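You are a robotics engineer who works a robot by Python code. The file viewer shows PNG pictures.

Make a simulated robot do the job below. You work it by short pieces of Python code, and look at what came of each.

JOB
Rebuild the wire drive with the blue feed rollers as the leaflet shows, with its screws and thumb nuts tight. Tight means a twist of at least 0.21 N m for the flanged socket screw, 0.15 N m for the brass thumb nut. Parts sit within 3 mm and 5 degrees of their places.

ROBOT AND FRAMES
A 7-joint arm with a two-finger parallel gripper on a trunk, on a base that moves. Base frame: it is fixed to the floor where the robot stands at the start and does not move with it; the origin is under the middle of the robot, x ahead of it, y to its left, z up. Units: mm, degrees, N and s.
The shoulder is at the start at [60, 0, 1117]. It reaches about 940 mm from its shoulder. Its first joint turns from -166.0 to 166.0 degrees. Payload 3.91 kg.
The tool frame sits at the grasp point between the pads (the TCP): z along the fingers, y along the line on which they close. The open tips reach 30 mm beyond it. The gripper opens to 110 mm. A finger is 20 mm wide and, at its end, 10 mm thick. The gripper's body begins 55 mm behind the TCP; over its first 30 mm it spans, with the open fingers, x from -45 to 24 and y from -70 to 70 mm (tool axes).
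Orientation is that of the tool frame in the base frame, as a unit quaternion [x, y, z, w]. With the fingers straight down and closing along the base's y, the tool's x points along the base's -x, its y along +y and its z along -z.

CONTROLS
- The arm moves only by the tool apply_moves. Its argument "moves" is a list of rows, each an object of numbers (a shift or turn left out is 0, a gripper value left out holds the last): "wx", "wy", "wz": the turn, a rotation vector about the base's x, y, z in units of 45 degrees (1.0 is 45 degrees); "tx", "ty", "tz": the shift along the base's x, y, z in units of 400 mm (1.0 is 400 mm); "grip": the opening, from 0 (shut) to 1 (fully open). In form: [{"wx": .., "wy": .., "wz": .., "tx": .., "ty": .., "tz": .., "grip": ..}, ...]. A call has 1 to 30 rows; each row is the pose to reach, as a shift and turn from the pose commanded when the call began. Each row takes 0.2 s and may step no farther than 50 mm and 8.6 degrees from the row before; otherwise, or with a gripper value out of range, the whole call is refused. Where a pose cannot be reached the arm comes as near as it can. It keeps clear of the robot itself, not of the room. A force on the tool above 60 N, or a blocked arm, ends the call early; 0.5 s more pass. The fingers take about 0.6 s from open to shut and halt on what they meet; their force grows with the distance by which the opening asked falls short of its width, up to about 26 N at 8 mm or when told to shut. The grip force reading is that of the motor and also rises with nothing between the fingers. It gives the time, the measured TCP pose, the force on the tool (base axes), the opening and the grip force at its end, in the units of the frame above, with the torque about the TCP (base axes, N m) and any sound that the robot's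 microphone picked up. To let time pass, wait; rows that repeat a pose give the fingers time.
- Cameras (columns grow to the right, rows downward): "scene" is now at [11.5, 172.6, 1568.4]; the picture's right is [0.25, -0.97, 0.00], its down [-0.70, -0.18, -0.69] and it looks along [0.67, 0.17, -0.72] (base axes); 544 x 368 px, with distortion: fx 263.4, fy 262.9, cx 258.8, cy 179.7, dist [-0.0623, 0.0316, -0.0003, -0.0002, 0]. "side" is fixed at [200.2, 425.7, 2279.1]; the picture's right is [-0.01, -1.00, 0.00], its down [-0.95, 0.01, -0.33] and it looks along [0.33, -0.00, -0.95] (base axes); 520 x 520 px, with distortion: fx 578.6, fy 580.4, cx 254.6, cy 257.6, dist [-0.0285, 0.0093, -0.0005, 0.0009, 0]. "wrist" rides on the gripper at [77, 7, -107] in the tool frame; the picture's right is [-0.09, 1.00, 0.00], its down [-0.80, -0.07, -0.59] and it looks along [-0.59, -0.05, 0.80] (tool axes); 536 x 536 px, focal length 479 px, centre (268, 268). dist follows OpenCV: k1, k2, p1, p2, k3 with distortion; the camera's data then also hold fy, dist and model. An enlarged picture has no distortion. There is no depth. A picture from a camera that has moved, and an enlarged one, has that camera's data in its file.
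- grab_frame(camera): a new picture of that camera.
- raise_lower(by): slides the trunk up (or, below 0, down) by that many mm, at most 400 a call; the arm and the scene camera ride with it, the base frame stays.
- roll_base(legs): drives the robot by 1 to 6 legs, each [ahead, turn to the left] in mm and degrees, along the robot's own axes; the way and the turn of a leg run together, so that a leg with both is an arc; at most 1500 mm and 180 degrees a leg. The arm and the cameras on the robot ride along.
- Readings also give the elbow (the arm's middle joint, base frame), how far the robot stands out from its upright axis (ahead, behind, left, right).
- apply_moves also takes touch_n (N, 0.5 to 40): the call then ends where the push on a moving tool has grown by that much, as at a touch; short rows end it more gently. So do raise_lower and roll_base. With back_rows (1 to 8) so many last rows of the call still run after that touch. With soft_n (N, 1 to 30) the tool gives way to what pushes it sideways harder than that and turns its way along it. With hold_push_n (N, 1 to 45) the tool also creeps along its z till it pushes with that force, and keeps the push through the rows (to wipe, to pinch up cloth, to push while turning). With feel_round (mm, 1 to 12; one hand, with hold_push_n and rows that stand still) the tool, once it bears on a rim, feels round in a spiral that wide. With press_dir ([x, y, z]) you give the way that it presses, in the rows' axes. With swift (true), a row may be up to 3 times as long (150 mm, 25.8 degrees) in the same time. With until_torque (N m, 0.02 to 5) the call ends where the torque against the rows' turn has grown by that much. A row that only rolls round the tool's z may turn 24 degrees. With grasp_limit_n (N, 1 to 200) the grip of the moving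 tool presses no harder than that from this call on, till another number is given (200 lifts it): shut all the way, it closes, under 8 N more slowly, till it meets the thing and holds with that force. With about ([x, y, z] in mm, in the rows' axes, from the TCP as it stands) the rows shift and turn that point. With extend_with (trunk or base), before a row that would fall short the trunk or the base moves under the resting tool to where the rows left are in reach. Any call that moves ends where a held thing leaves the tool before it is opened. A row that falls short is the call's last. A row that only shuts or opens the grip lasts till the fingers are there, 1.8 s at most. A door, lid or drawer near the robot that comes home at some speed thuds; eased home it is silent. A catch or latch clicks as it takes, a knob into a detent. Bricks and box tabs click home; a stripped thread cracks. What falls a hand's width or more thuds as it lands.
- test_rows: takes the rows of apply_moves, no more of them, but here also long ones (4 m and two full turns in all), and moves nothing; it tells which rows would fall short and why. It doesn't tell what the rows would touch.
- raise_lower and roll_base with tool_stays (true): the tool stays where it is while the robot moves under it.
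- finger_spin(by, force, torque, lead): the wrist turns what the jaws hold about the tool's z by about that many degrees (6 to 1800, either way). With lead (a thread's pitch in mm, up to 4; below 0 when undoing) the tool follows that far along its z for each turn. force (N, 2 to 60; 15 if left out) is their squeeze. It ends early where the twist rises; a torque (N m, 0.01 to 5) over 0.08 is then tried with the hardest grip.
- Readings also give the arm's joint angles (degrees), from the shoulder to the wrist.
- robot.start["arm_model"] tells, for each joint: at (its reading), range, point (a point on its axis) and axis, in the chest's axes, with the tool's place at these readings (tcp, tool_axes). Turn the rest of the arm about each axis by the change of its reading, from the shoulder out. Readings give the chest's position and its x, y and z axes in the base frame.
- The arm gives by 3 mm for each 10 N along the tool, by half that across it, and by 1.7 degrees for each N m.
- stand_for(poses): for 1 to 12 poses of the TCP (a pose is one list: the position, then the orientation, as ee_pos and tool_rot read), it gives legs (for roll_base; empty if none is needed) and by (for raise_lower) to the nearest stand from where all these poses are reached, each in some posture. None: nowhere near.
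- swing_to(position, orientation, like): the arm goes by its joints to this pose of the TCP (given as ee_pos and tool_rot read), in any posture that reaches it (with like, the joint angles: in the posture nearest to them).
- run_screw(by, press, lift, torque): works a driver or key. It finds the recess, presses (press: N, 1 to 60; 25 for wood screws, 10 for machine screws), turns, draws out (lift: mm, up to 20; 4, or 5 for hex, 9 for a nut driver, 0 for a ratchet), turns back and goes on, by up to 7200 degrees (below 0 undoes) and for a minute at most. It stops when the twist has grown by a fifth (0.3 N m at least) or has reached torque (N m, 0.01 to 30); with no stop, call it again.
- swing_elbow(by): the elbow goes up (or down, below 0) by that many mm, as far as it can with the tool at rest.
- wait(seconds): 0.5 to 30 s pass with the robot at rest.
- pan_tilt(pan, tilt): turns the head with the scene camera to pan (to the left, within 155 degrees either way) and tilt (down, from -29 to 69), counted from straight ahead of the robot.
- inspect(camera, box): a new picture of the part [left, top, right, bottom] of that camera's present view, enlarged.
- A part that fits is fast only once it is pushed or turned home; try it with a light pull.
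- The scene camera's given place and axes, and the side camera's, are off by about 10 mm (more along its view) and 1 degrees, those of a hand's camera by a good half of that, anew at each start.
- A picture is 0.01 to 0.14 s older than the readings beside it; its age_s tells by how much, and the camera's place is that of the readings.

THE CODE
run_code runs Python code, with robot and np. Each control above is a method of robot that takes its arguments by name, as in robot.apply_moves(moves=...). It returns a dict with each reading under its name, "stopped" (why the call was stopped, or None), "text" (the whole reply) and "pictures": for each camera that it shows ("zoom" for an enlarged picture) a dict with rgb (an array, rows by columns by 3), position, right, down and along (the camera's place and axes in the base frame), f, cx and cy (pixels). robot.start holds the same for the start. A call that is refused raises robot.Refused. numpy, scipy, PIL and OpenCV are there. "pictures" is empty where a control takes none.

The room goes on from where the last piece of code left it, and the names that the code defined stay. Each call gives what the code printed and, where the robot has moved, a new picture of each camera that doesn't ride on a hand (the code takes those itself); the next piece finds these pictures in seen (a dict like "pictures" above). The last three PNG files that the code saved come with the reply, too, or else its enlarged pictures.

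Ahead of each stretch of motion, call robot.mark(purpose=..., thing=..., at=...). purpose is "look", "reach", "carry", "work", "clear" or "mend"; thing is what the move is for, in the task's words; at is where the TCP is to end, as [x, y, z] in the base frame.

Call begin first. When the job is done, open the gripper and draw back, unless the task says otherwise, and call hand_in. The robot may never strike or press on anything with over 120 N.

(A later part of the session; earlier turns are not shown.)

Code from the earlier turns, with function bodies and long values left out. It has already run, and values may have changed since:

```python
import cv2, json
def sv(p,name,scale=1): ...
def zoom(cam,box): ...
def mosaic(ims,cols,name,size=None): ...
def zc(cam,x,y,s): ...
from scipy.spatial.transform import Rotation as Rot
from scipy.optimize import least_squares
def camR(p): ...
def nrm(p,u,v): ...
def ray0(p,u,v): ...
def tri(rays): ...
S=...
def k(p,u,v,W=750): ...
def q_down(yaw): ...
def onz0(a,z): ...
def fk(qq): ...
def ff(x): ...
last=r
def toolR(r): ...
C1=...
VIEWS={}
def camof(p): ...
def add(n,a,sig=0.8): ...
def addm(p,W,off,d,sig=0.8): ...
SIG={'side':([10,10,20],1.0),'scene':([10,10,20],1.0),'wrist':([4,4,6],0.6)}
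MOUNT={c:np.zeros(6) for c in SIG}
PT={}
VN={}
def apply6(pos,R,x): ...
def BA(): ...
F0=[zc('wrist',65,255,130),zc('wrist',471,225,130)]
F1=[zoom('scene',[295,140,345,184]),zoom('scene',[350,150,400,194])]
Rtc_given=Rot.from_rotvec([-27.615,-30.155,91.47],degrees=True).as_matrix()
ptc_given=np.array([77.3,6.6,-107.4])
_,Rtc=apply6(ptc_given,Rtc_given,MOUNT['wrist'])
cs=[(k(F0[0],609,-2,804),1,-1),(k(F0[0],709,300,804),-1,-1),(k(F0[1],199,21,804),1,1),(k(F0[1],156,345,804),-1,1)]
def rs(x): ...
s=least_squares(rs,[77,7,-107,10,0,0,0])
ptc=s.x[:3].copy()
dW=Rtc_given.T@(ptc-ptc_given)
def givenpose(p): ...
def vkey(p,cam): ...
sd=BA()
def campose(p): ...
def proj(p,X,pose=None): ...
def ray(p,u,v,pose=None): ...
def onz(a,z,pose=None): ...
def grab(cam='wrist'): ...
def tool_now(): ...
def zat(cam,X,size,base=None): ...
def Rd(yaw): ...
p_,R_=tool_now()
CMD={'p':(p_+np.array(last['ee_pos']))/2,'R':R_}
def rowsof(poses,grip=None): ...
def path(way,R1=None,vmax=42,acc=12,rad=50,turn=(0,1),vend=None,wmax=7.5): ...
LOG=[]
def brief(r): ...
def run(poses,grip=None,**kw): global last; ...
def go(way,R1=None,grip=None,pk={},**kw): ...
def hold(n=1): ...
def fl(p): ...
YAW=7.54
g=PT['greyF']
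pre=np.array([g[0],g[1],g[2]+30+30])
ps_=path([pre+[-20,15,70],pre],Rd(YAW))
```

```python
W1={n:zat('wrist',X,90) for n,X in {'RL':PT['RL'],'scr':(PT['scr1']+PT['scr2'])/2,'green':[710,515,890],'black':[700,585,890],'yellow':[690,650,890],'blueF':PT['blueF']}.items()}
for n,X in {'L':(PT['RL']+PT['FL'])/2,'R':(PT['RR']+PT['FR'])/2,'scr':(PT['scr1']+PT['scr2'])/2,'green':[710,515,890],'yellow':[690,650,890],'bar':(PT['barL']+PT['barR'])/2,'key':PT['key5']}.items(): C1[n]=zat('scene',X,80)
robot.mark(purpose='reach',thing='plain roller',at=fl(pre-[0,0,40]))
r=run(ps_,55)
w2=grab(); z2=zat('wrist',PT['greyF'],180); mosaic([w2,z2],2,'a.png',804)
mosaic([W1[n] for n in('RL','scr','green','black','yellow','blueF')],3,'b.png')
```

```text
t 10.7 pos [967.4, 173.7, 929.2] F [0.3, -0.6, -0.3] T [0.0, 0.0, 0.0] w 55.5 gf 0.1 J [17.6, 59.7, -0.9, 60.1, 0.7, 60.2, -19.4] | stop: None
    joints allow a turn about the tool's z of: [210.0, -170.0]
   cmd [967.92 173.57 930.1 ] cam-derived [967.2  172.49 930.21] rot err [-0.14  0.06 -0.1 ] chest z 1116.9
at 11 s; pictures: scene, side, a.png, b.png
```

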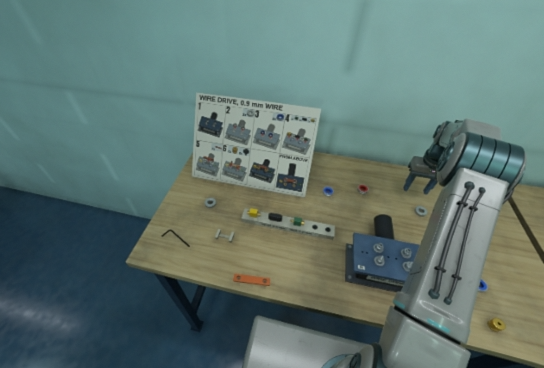

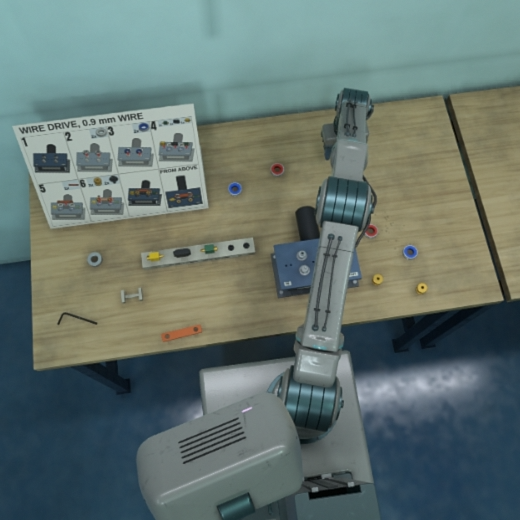

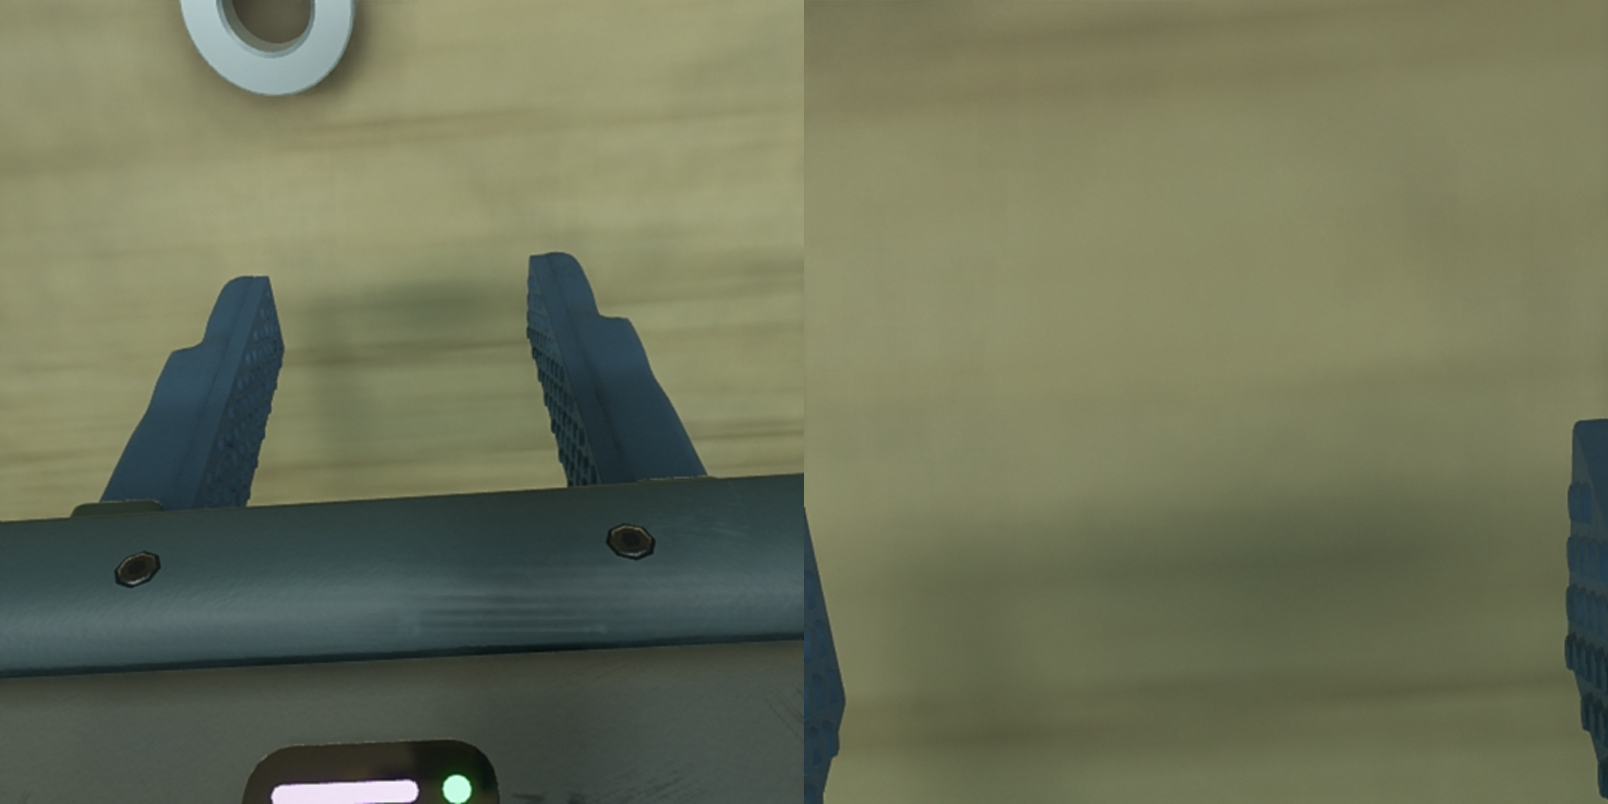

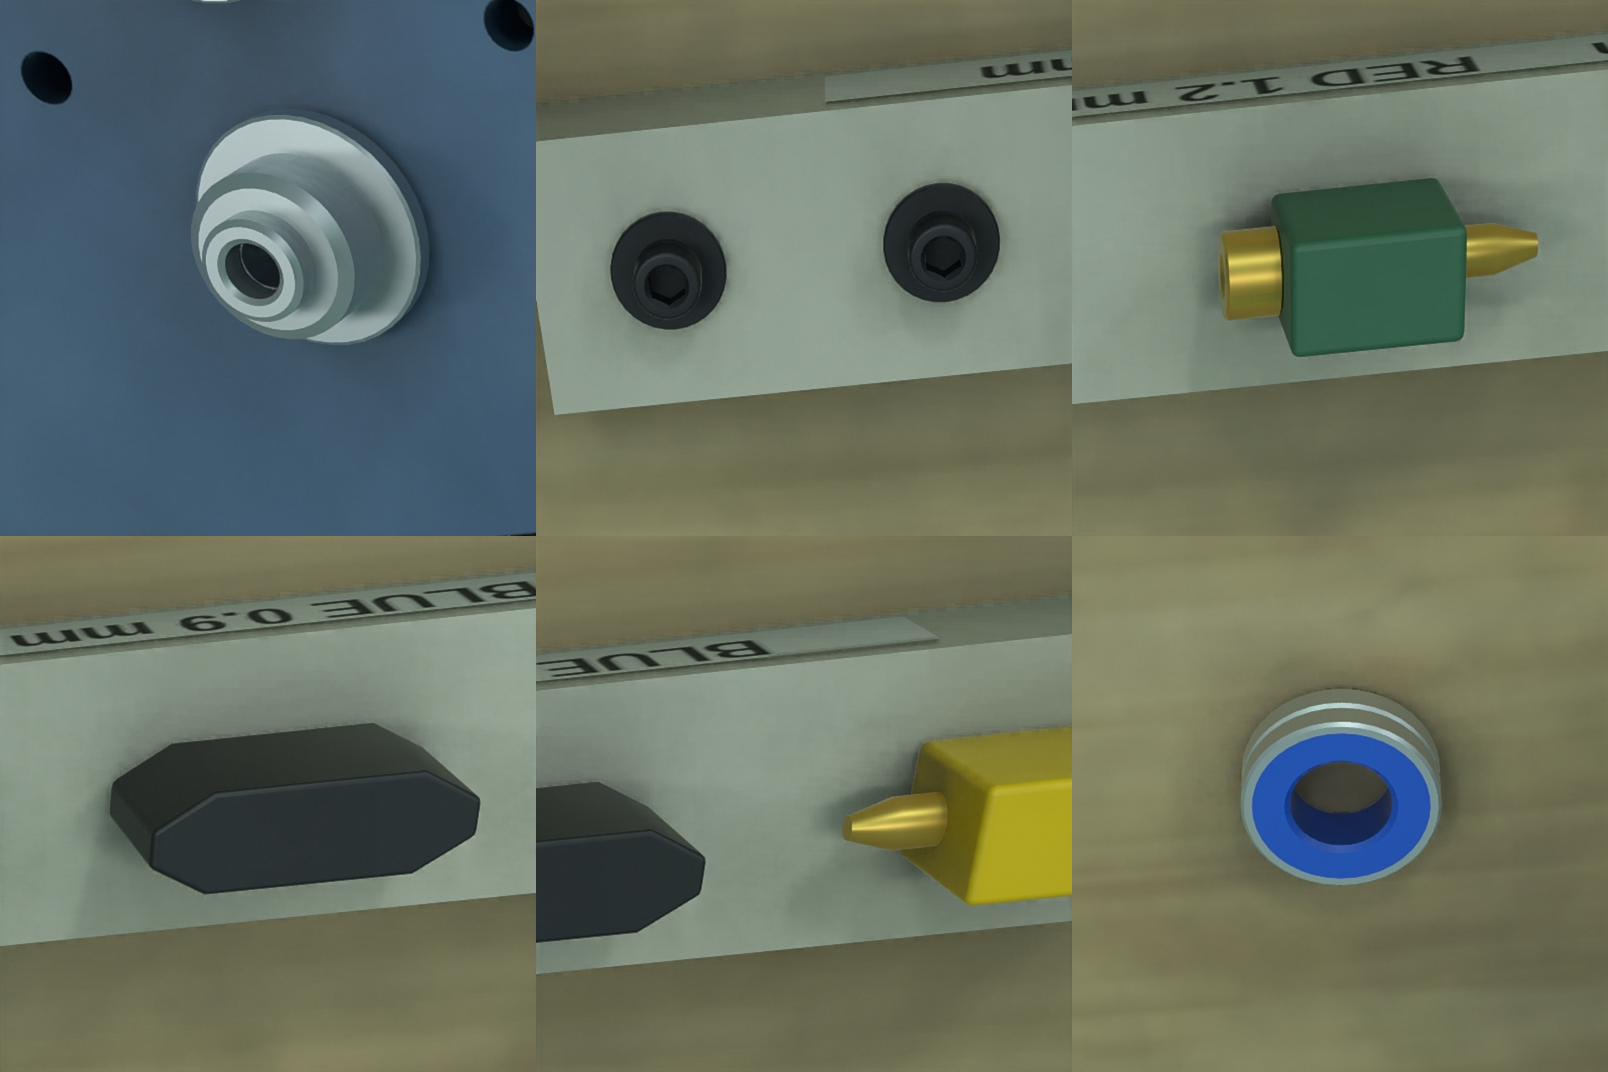

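```python
from scipy.ndimage import map_coordinates, gaussian_filter
def circ(c,r,a0=0,a1=360,n=60,R=None):
    t=np.radians(np.linspace(a0,a1,n)); P=np.c_[r*np.cos(t),r*np.sin(t),0*t]
    return (P if R is None else P@R.T)+np.array(c,float)
def seg(a,b,n=20,m=0.1): return np.array([np.array(a)*(1-t)+np.array(b)*t for t in np.linspace(m,1-m,n)])
def overlay(p,curves,W=804,pose=None,gain=1):
    im=np.clip(np.asarray(p['rgb'])*float(gain),0,255).astype(np.uint8); s=W/im.shape[1]
    im=cv2.resize(im,(W,int(round(im.shape[0]*s))),interpolation=cv2.INTER_CUBIC)
    for c in curves:
        for u,v in (proj(p,c,pose)+.5)*s-.5:
            if abs(u)<5000 and abs(v)<5000: cv2.circle(im,(int(round(u*8)),int(round(v*8))),8,(255,0,255),-1,cv2.LINE_AA,3)
    return im
def edges(p,curves,rng,pose=None,thr=2.0):
    if 'sm' not in p: p['sm']=gaussian_filter(np.asarray(p['rgb'],float),(0.8,0.8,0))
    im=p['sm']; H,W=im.shape[:2]; out=[]
    ts=np.arange(-rng,rng+.01,.25)
    for c in curves:
        uv=proj(p,c,pose); t=np.gradient(uv,axis=0); n=np.c_[t[:,1],-t[:,0]]; n/=np.linalg.norm(n,axis=1)[:,None]+1e-9
        Q=uv[:,None]+ts[None,:,None]*n[:,None]
        pr=np.stack([map_coordinates(im[...,j],[Q[...,1],Q[...,0]],order=1,mode='nearest') for j in range(3)],-1)
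        g=np.linalg.norm(gaussian_filter(pr,(0,2.5,0),order=(0,1,0)),axis=-1)*4
        i=np.argmax(np.sqrt(g)*np.exp(-.5*(ts/(rng*1.2))**2),axis=1)
        for _ in range(6):
            ii=np.clip(i[:,None]+np.array([-1,0,1]),0,len(ts)-1); i=ii[np.arange(len(i)),np.argmax(g[np.arange(len(i))[:,None],ii],1)]
        E=uv+ts[i][:,None]*n
        ok=(g[np.arange(len(i)),i]>thr)&(i>0)&(i<len(ts)-1)&(E[:,0]>2)&(E[:,0]<W-3)&(E[:,1]>2)&(E[:,1]<H-3)
        out.append((E,n,ok))
    return out
def efit(views,x0,rngs=(12,6,3,2),prior=None,show=True):
    # views: list of (picture, curves(x), pose or pose(x) or None)
    x=np.array(x0,float)
    gp=lambda po,x: po(x) if callable(po) else po
    for rg in rngs:
        ED=[edges(p,f(x),rg,gp(po,x)) for p,f,po in views]
        def res(x):
            o=[]
            for (p,f,po),ed in zip(views,ED):
                pp=gp(po,x) or campose(p)
                for c,(E,n,ok) in zip(f(x),ed): o.append((((proj(p,c,pp)-E)*n).sum(1))[ok])
            if prior: o.append(np.array(prior(x)))
            return np.concatenate(o)
        s=least_squares(res,x,loss='cauchy',f_scale=max(.5,rg/5)); x=s.x
    if show: print('fit',x,'n',len(s.fun),'inl',round(float((abs(s.fun)<1).mean()),2),'med',round(float(np.median(abs(s.fun))),2))
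    return x
z2=zoom('wrist',[100,0,260,160])
c0=onz(k(w2,268,3,804),870); print(c0)
f=lambda x:[circ([x[0],x[1],870],x[2],-80,80)]
x=efit([(z2,f,None)],[c0[0],c0[1],18],rngs=(20,10,5,2))
cz=zat('scene',[x[0],x[1],870],80)
f2=lambda x:[circ([x[0],x[1],870],x[2],-110,40)]
x2=efit([(cz,f2,None)],x)
mosaic([overlay(z2,f(x)),overlay(cz,f2(x2))],2,'a.png')
```

```text
[913.63 141.81 870.  ]
fit [913.64 141.69  18.29] n 60 inl 0.73 med 0.47
fit [914.45 140.68  18.17] n 60 inl 1.0 med 0.0
at 11 s; pictures: a.png
```

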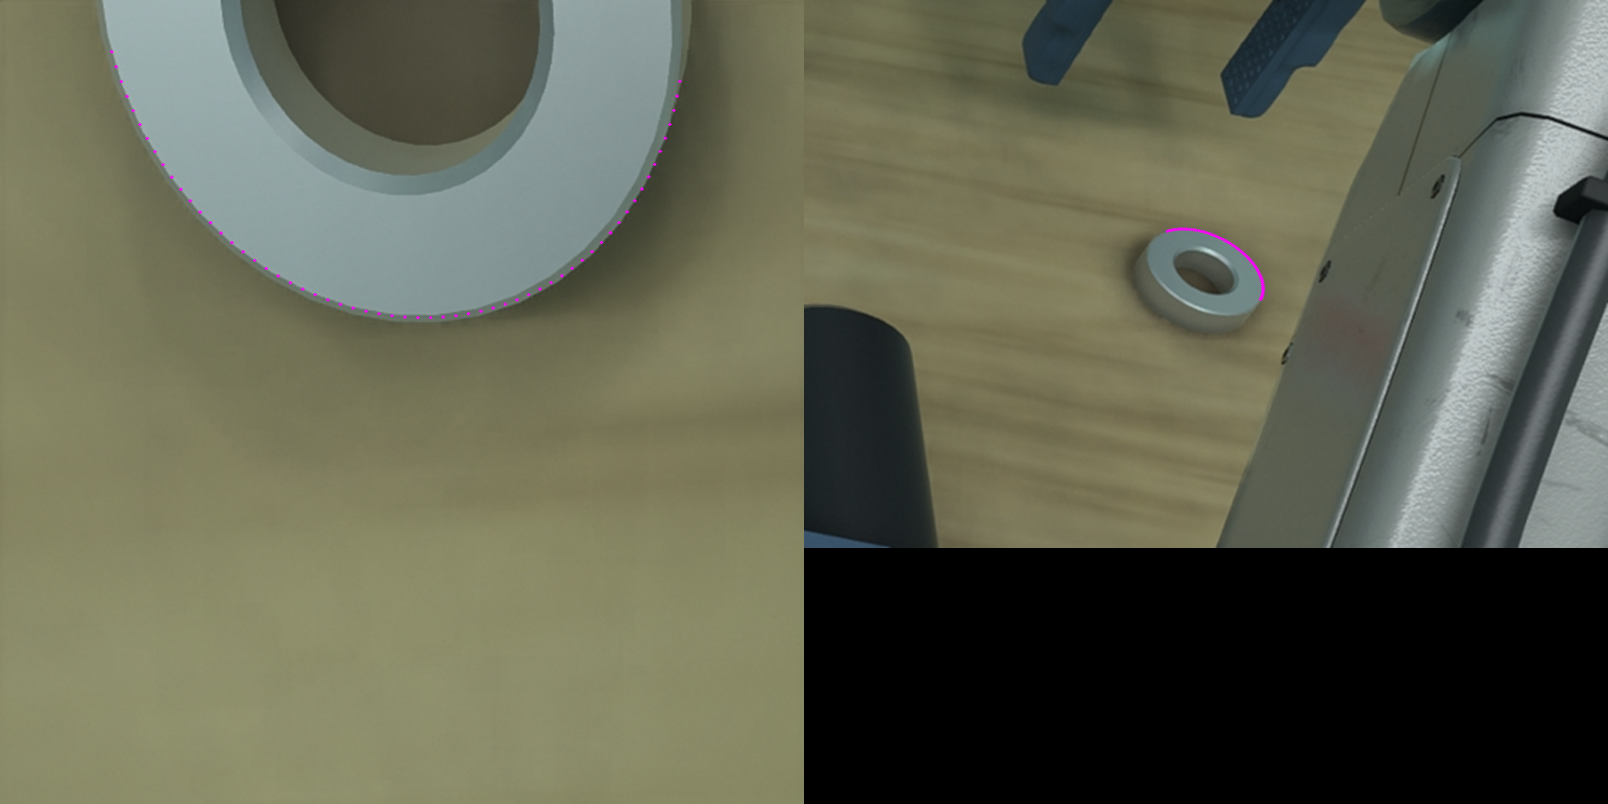

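```python
greyF2=np.array([913.8,141.4,870])
F2=[zc('wrist',175,205,90),zc('wrist',360,195,90)]
mosaic([np.clip(p['rgb']*1.5,0,255) for p in F2],2,'a.png',804)
def postR(c,z0=930.35):
    x,y=c[:2]
    return [circ([x,y,z0+2],13),circ([x,y,z0+2],9),circ([x,y,z0+14],9),circ([x,y,z0+15.5],7.5),circ([x,y,z0+20.5],5.5),circ([x,y,z0+21.5],4.5),circ([x,y,z0+21.5],3)]
def postF(c,z0=930.35):
    x,y=c[:2]
    return [circ([x,y,z0+2],13),circ([x,y,z0+2],9),circ([x,y,z0+13],9),circ([x,y,z0+14.5],7.5),circ([x,y,z0+26],3)]
def roller(c,zt=870):
    x,y=c[:2]; return [circ([x,y,zt],18),circ([x,y,zt-12],18.5),circ([x,y,zt],10.5),circ([x,y,zt-1],9.5)]
mosaic([overlay(W1['RL'],postR(PT['RL'])),overlay(C1['L'],postR(PT['RL'])+postF(PT['FL']),1608)[200:1004,400:1204],overlay(W1['blueF'],roller(PT['blueF'])),overlay(S['g2'],roller(PT['greyF']))],2,'b.png')
```

```text
at 11 s; pictures: a.png, b.png
```

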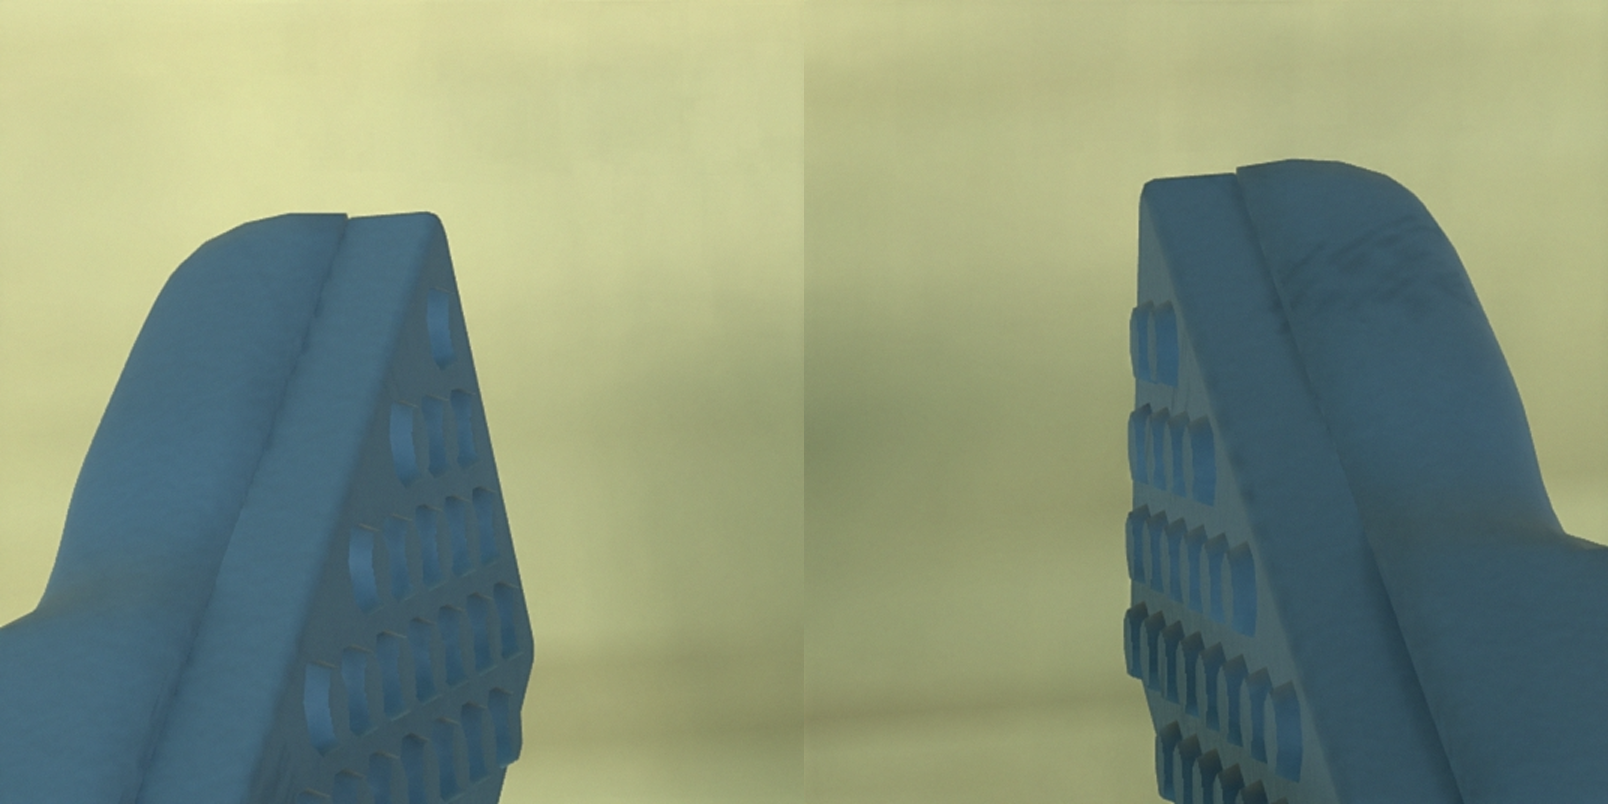

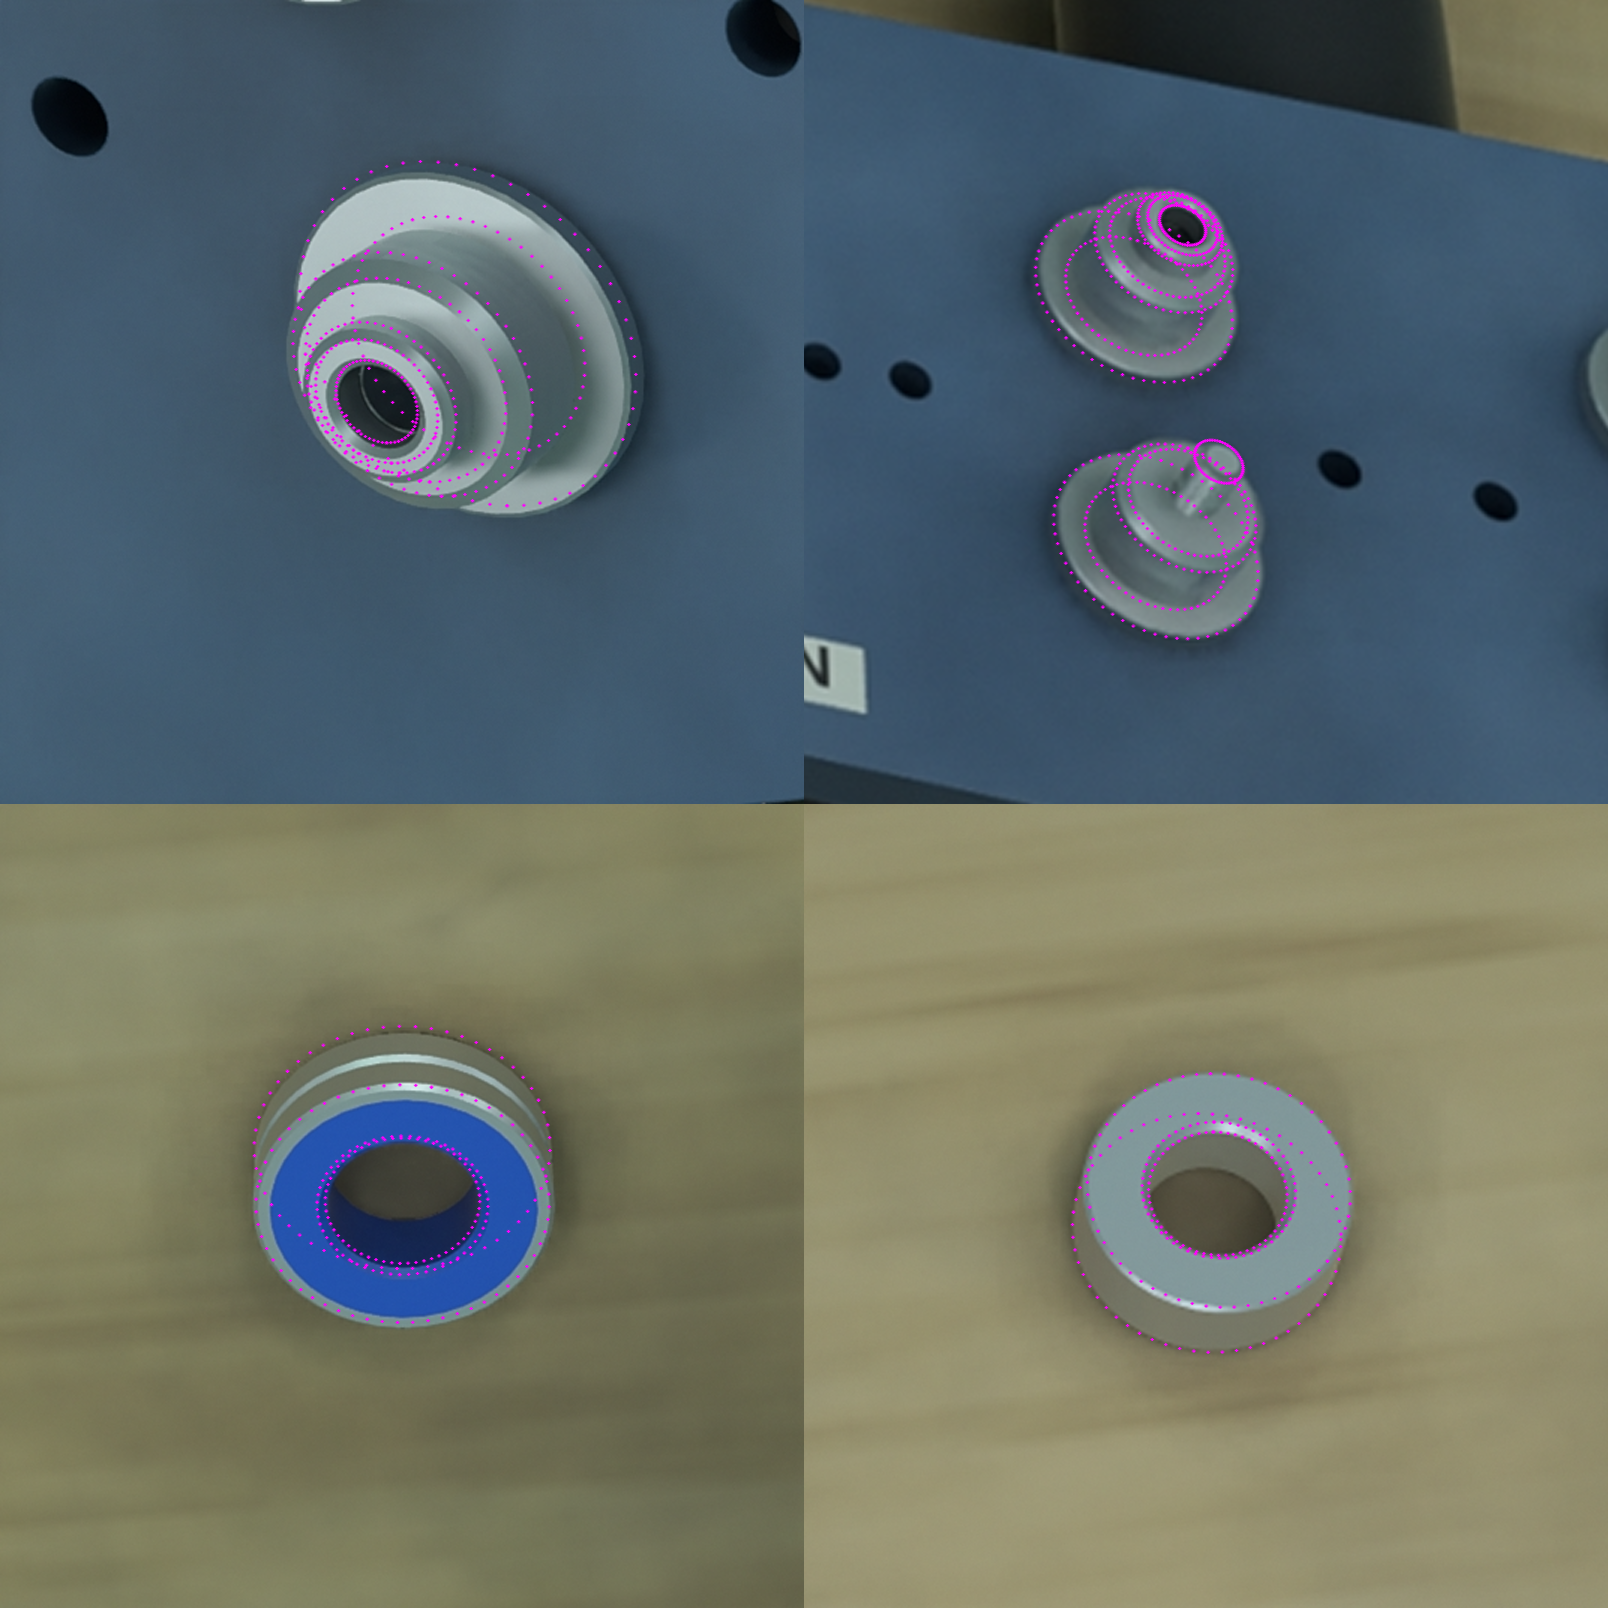

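```python
cs2=[(a_,sx,sy,109.8) for a_,sx,sy in cs]+[(k(F2[0],441,210,804),1,-1,55.4),(k(F2[0],538,660,804),-1,-1,55.4),(k(F2[1],337,180,804),1,1,55.4)]
_,Rtc=apply6(ptc_given,Rtc_given,MOUNT['wrist'])
def rs(x):
    out=[]
    R=Rtc@Rot.from_rotvec(np.radians(x[4:7])).as_matrix()
    for a_,sx,sy,wd in cs2:
        c=R.T@(np.array([sx*x[3],sy*(wd/2+x[7]),30])-x[:3]); out+=list((c[:2]/c[2]-nrm(*a_))*479/0.3)
    return out+list(x[4:7]/0.25)
s=least_squares(rs,[77,7,-107,10,0,0,0,0]); print(s.x,s.fun)
ZT=858.0
gp_=np.array([greyF2[0],greyF2[1],ZT+33])
robot.mark(purpose='reach',thing='plain roller',at=fl(gp_))
r=go([gp_+[0,0,34],gp_],pk=dict(rad=16,acc=9))
w3=grab(); z3=zat('wrist',greyF2,230)
f=lambda x:[circ([x[0],x[1],x[2]],18.0,-50,50),circ([x[0],x[1],x[2]],18.0,130,230),circ([x[0],x[1],x[2]],10.5)]
x=efit([(z3,f,None)],greyF2,rngs=(12,6,3,2))
mosaic([w3,overlay(z3,f(x))],2,'a.png',804)
```

```text
[  79.17    7.   -112.56    9.74    0.05   -0.02    0.09    0.63] [-0.08  0.42  0.18  0.99  0.45  0.04 -0.44  0.68  0.02 -0.01 -0.14 -1.78 -0.02 -0.34  0.19 -0.08  0.35]
t 12.5 pos [913.5, 142.5, 891.5] F [0.1, 0.9, -0.2] T [-0.02, 0.0, 0.02] w 55.5 gf 0.1 J [21.4, 55.9, -0.7, 75.4, 0.6, 48.6, -23.3] | stop: None
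    joints allow a turn about the tool's z of: [230.0, -180.0]
   cmd [913.8 141.4 891. ] cam-derived [913.26 141.74 889.77] rot err [-0.11  0.02  0.03] chest z 1116.9
fit [912.23 141.62 871.12] n 156 inl 0.86 med 0.22
at 13 s; pictures: scene, side, a.png
```

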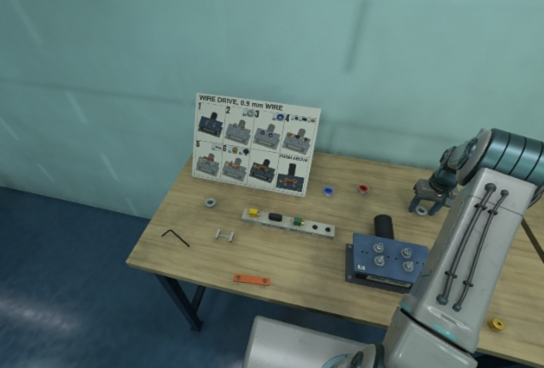

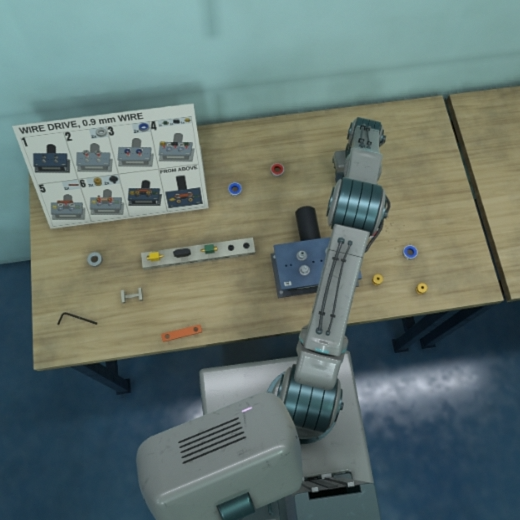

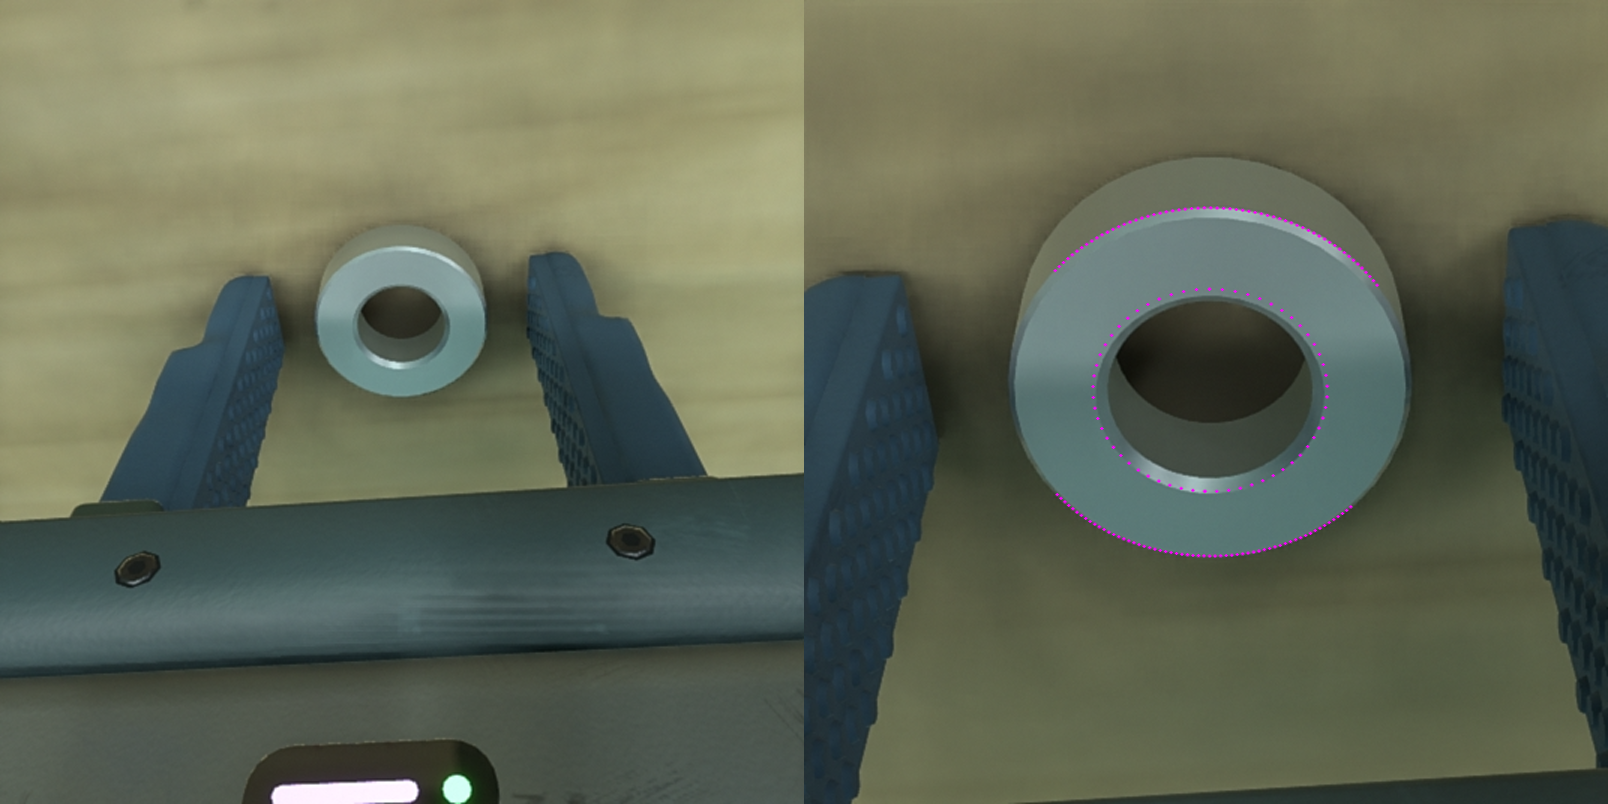

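```python
r=run(hold(1),0)
hv=np.array([PT['RR'][0],PT['RR'][1],995])
assert 32<r['width']<39
robot.mark(purpose='carry',thing='plain roller',at=[float(hv[0]),float(hv[1]),966.0])
r=go([CMD['p']+[0,0,80],hv+[25,-8,40],hv],pk=dict(rad=45))
w4=grab(); z4=zoom('wrist',[130,30,400,300]); c4=zat('scene',PT['RR'],90)
def drive_curves():
    return postR(PT['RL'])+postR(PT['RR'])+postF(PT['FL'])+postF(PT['FR'])+[circ(PT['h%d'%i],2.75,n=24) for i in range(1,7)]
mosaic([overlay(w4,drive_curves()),z4,c4],2,'a.png',804)
```

```text
t 13.5 pos [913.2, 142.4, 891.5] F [-0.1, 0.5, 0.2] T [0.0, 0.03, 0.04] w 36.2 gf 25.7 J [21.4, 55.9, -0.7, 75.5, 0.6, 48.6, -23.3] | stop: None
    mean force: [0.27, 0.34, 0.45]
    joints allow a turn about the tool's z of: [230.0, -180.0]
   cmd [913.8 141.4 891. ] cam-derived [912.98 141.54 889.78] rot err [-0.11  0.01  0.03] chest z 1116.9
t 16.2 pos [679.6, 215.9, 994.2] F [0.7, -0.5, -0.9] T [0.02, 0.01, 0.02] w 36.2 gf 26.5 J [19.5, 17.7, -0.8, 128.0, 0.2, 34.2, -21.5] | stop: None
    joints allow a turn about the tool's z of: [250.0, -210.0]
   cmd [682.45 216.35 995.  ] cam-derived [680.05 215.49 995.56] rot err [-0.14  0.03  0.04] chest z 1116.9
at 16 s; pictures: scene, side, a.png
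```

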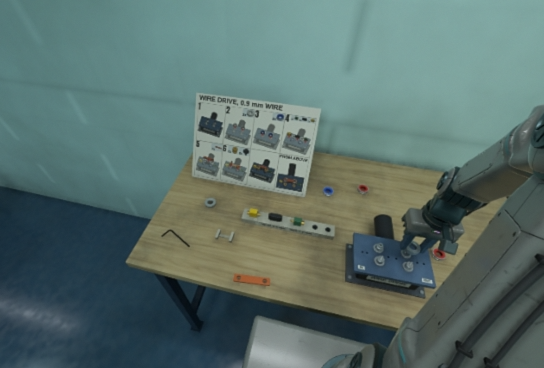

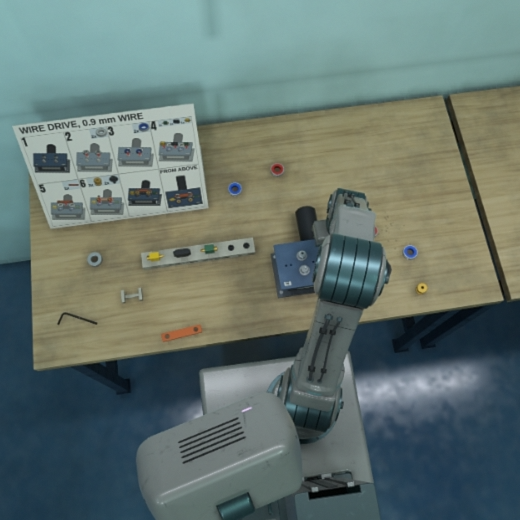

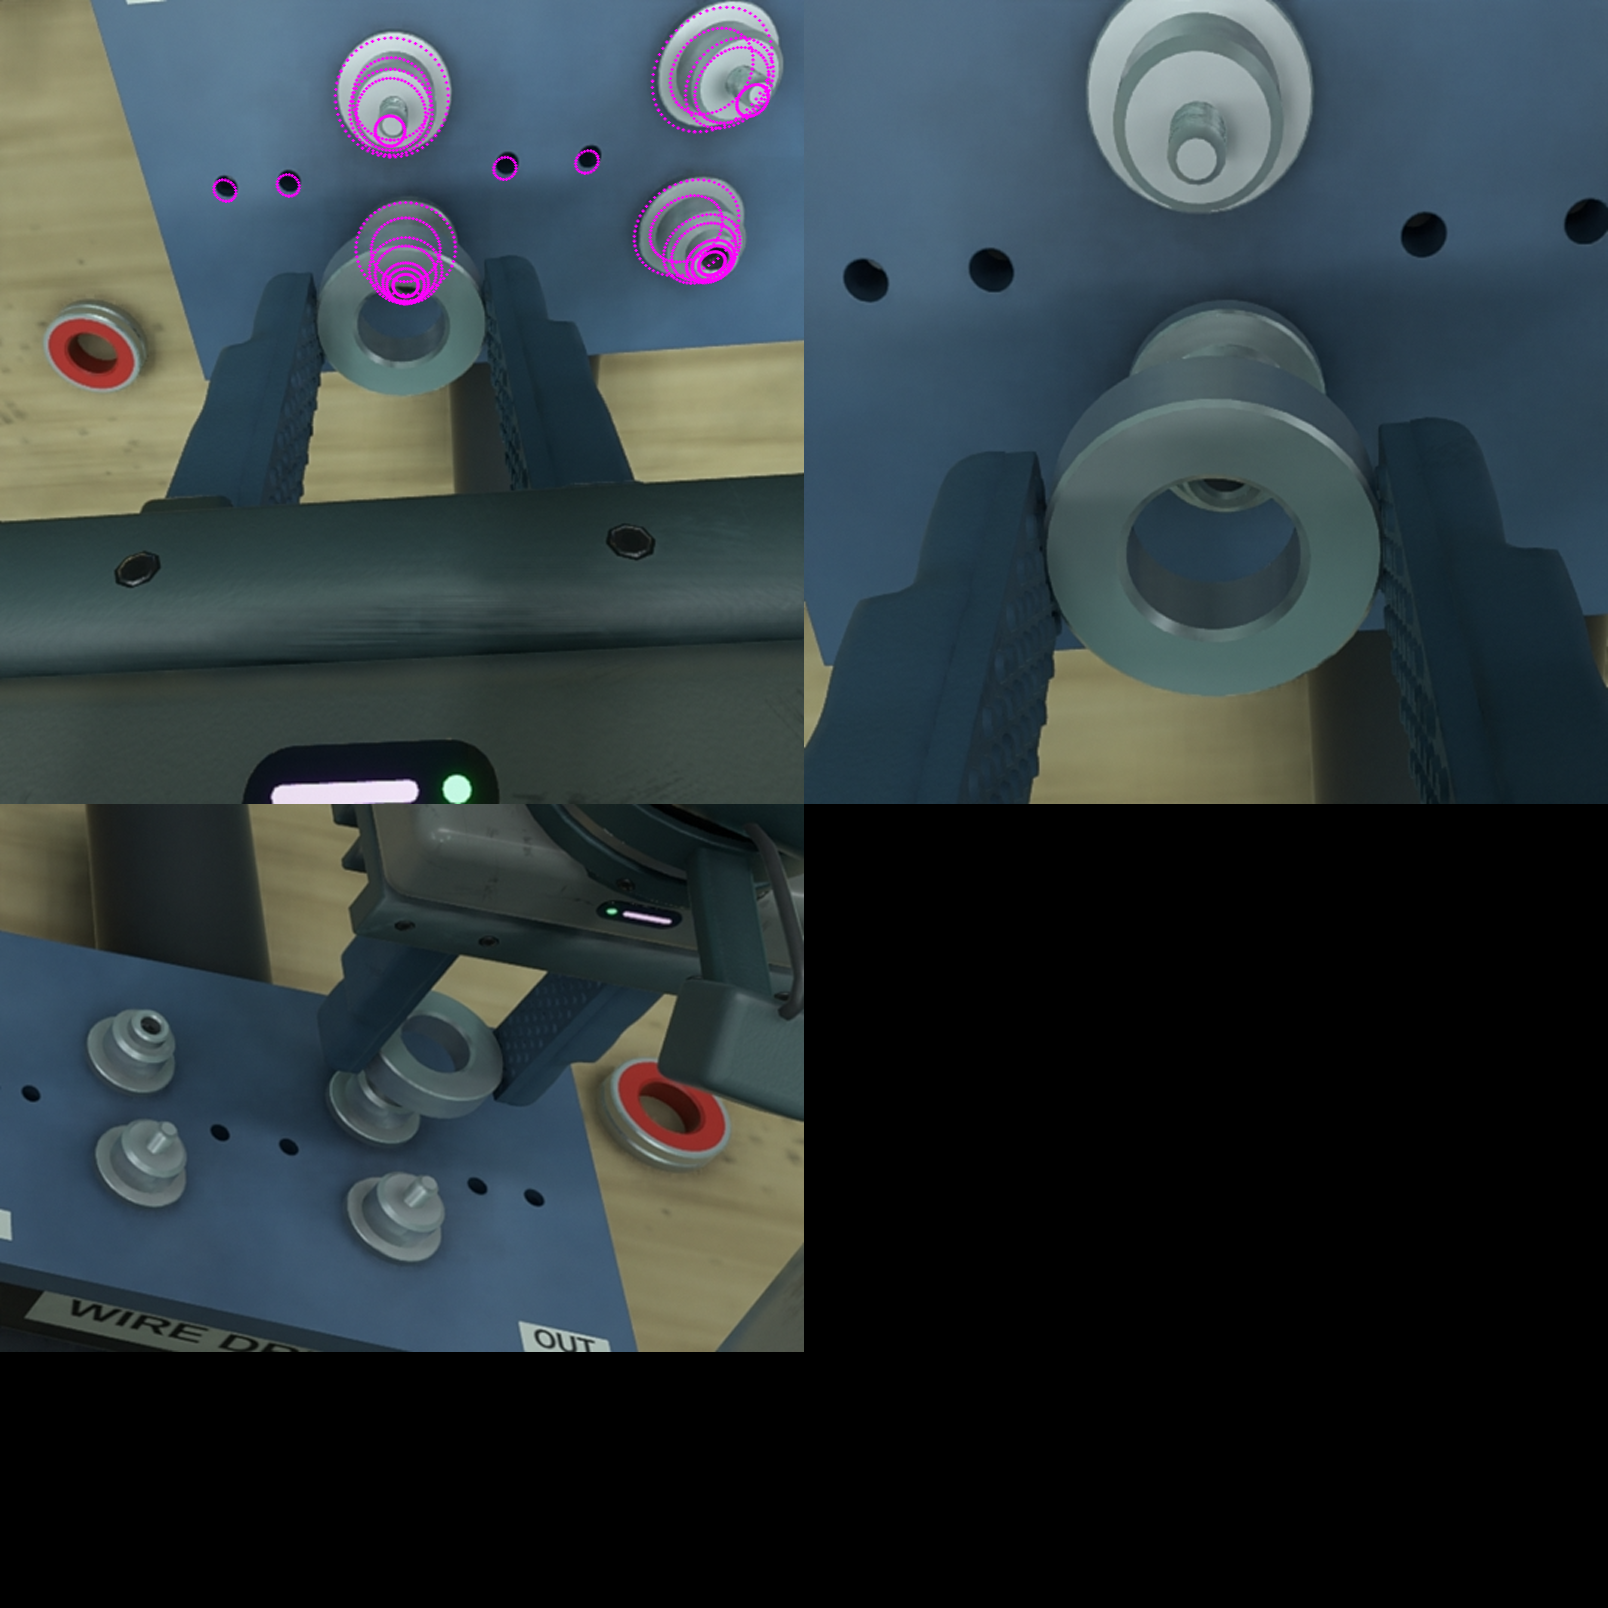

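```python
D0=(PT['h3']+PT['h4'])/2; RD=Rot.from_euler('z',YAW,degrees=True).as_matrix()
toD=lambda X: RD.T@(np.array(X)-D0)
frD=lambda X: np.array(X,float)@RD.T+D0
for n in ['h1','h2','h3','h4','h5','h6','RL','RR','FL','FR','pBL','pBR','pFL','pFR']: print(n,toD(PT[n]))
HV=[78,66,10,-10,-64,-80]
def dcirc(u,v,w_,r,a0=0,a1=360,n=40): return frD(circ([u,v,w_],r,a0,a1,n))
def dseg(a,b,n=20): return frD(seg(a,b,n,0))
T4=[zoom('wrist',[50,0,250,200]),zoom('wrist',[190,10,390,210]),zoom('wrist',[336,0,536,200]),zoom('wrist',[195,130,345,280])]
base4=campose(w4)
def shifted(base,x): return (base[0]+x[:3],Rot.from_rotvec(np.radians(x[3:6])).as_matrix()@base[1])
def f(x):
    c=[dcirc(0,v,0,x[6]) for v in HV[2:]]
    c+=[dseg([-45,-100,0],[50,-100,0]),dseg([58,22,0],[58,75,0])]
    c+=[dcirc(-x[7],-36,x[8],x[9]),dcirc(-x[7],36,x[8],x[9],120,340)]
    c+=[dcirc(-x[7],-36,x[10],x[11],90,270),dcirc(-x[7],36,x[10],x[11],160,330),dcirc(x[7],36,x[10],x[11],140,300)]
    c+=[dcirc(-x[7],-36,x[12],x[13]),dcirc(-x[7],36,x[12],x[13])]
    return c
x0=[0,0,0,0,0,0,2.75,18.8,14.5,8,3,13,26,2]
pr=lambda x: list(x[3:6]/0.05)
x1=efit([(w4,lambda x:f(np.r_[x,x0[6:]])[:6],lambda x:shifted(base4,x))],x0[:6],rngs=(7,4,2),prior=pr)
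x=efit([(p,f,lambda x:shifted(base4,x)) for p in T4[:3]+[w4]],np.r_[x1,x0[6:]],rngs=(8,4,3,2,2),prior=pr)
pose4=shifted(base4,x)
mosaic([overlay(p,f(x),pose=pose4) for p in T4],2,'a.png')
```

```text
h1 [-0.07 78.01  0.01]
h2 [-0.08 66.1   0.  ]
h3 [ 0.03 10.01 -0.01]
h4 [ -0.03 -10.01   0.01]
h5 [ -0.15 -63.96   0.01]
h6 [ -0.15 -80.08   0.  ]
RL [18.91 36.05 21.72]
RR [ 18.84 -36.04  21.24]
FL [-18.67  36.03  25.94]
FR [-18.69 -36.19  26.26]
pBL [ 57.64 100.01  -0.01]
pBR [ 57.44 -99.96   0.  ]
pFL [-58.11 100.17  -0.01]
pFR [-58.19 -99.55   0.01]
fit [ 1.28 -0.38  0.02  0.   -0.   -0.01] n 201 inl 1.0 med 0.23
fit [ 2.22 -0.32  0.26 -0.04  0.33 -0.04  2.8  18.92 16.66  7.8   3.2  12.75 27.72  2.01] n 1017 inl 0.96 med 0.24
at 16 s; pictures: a.png
```

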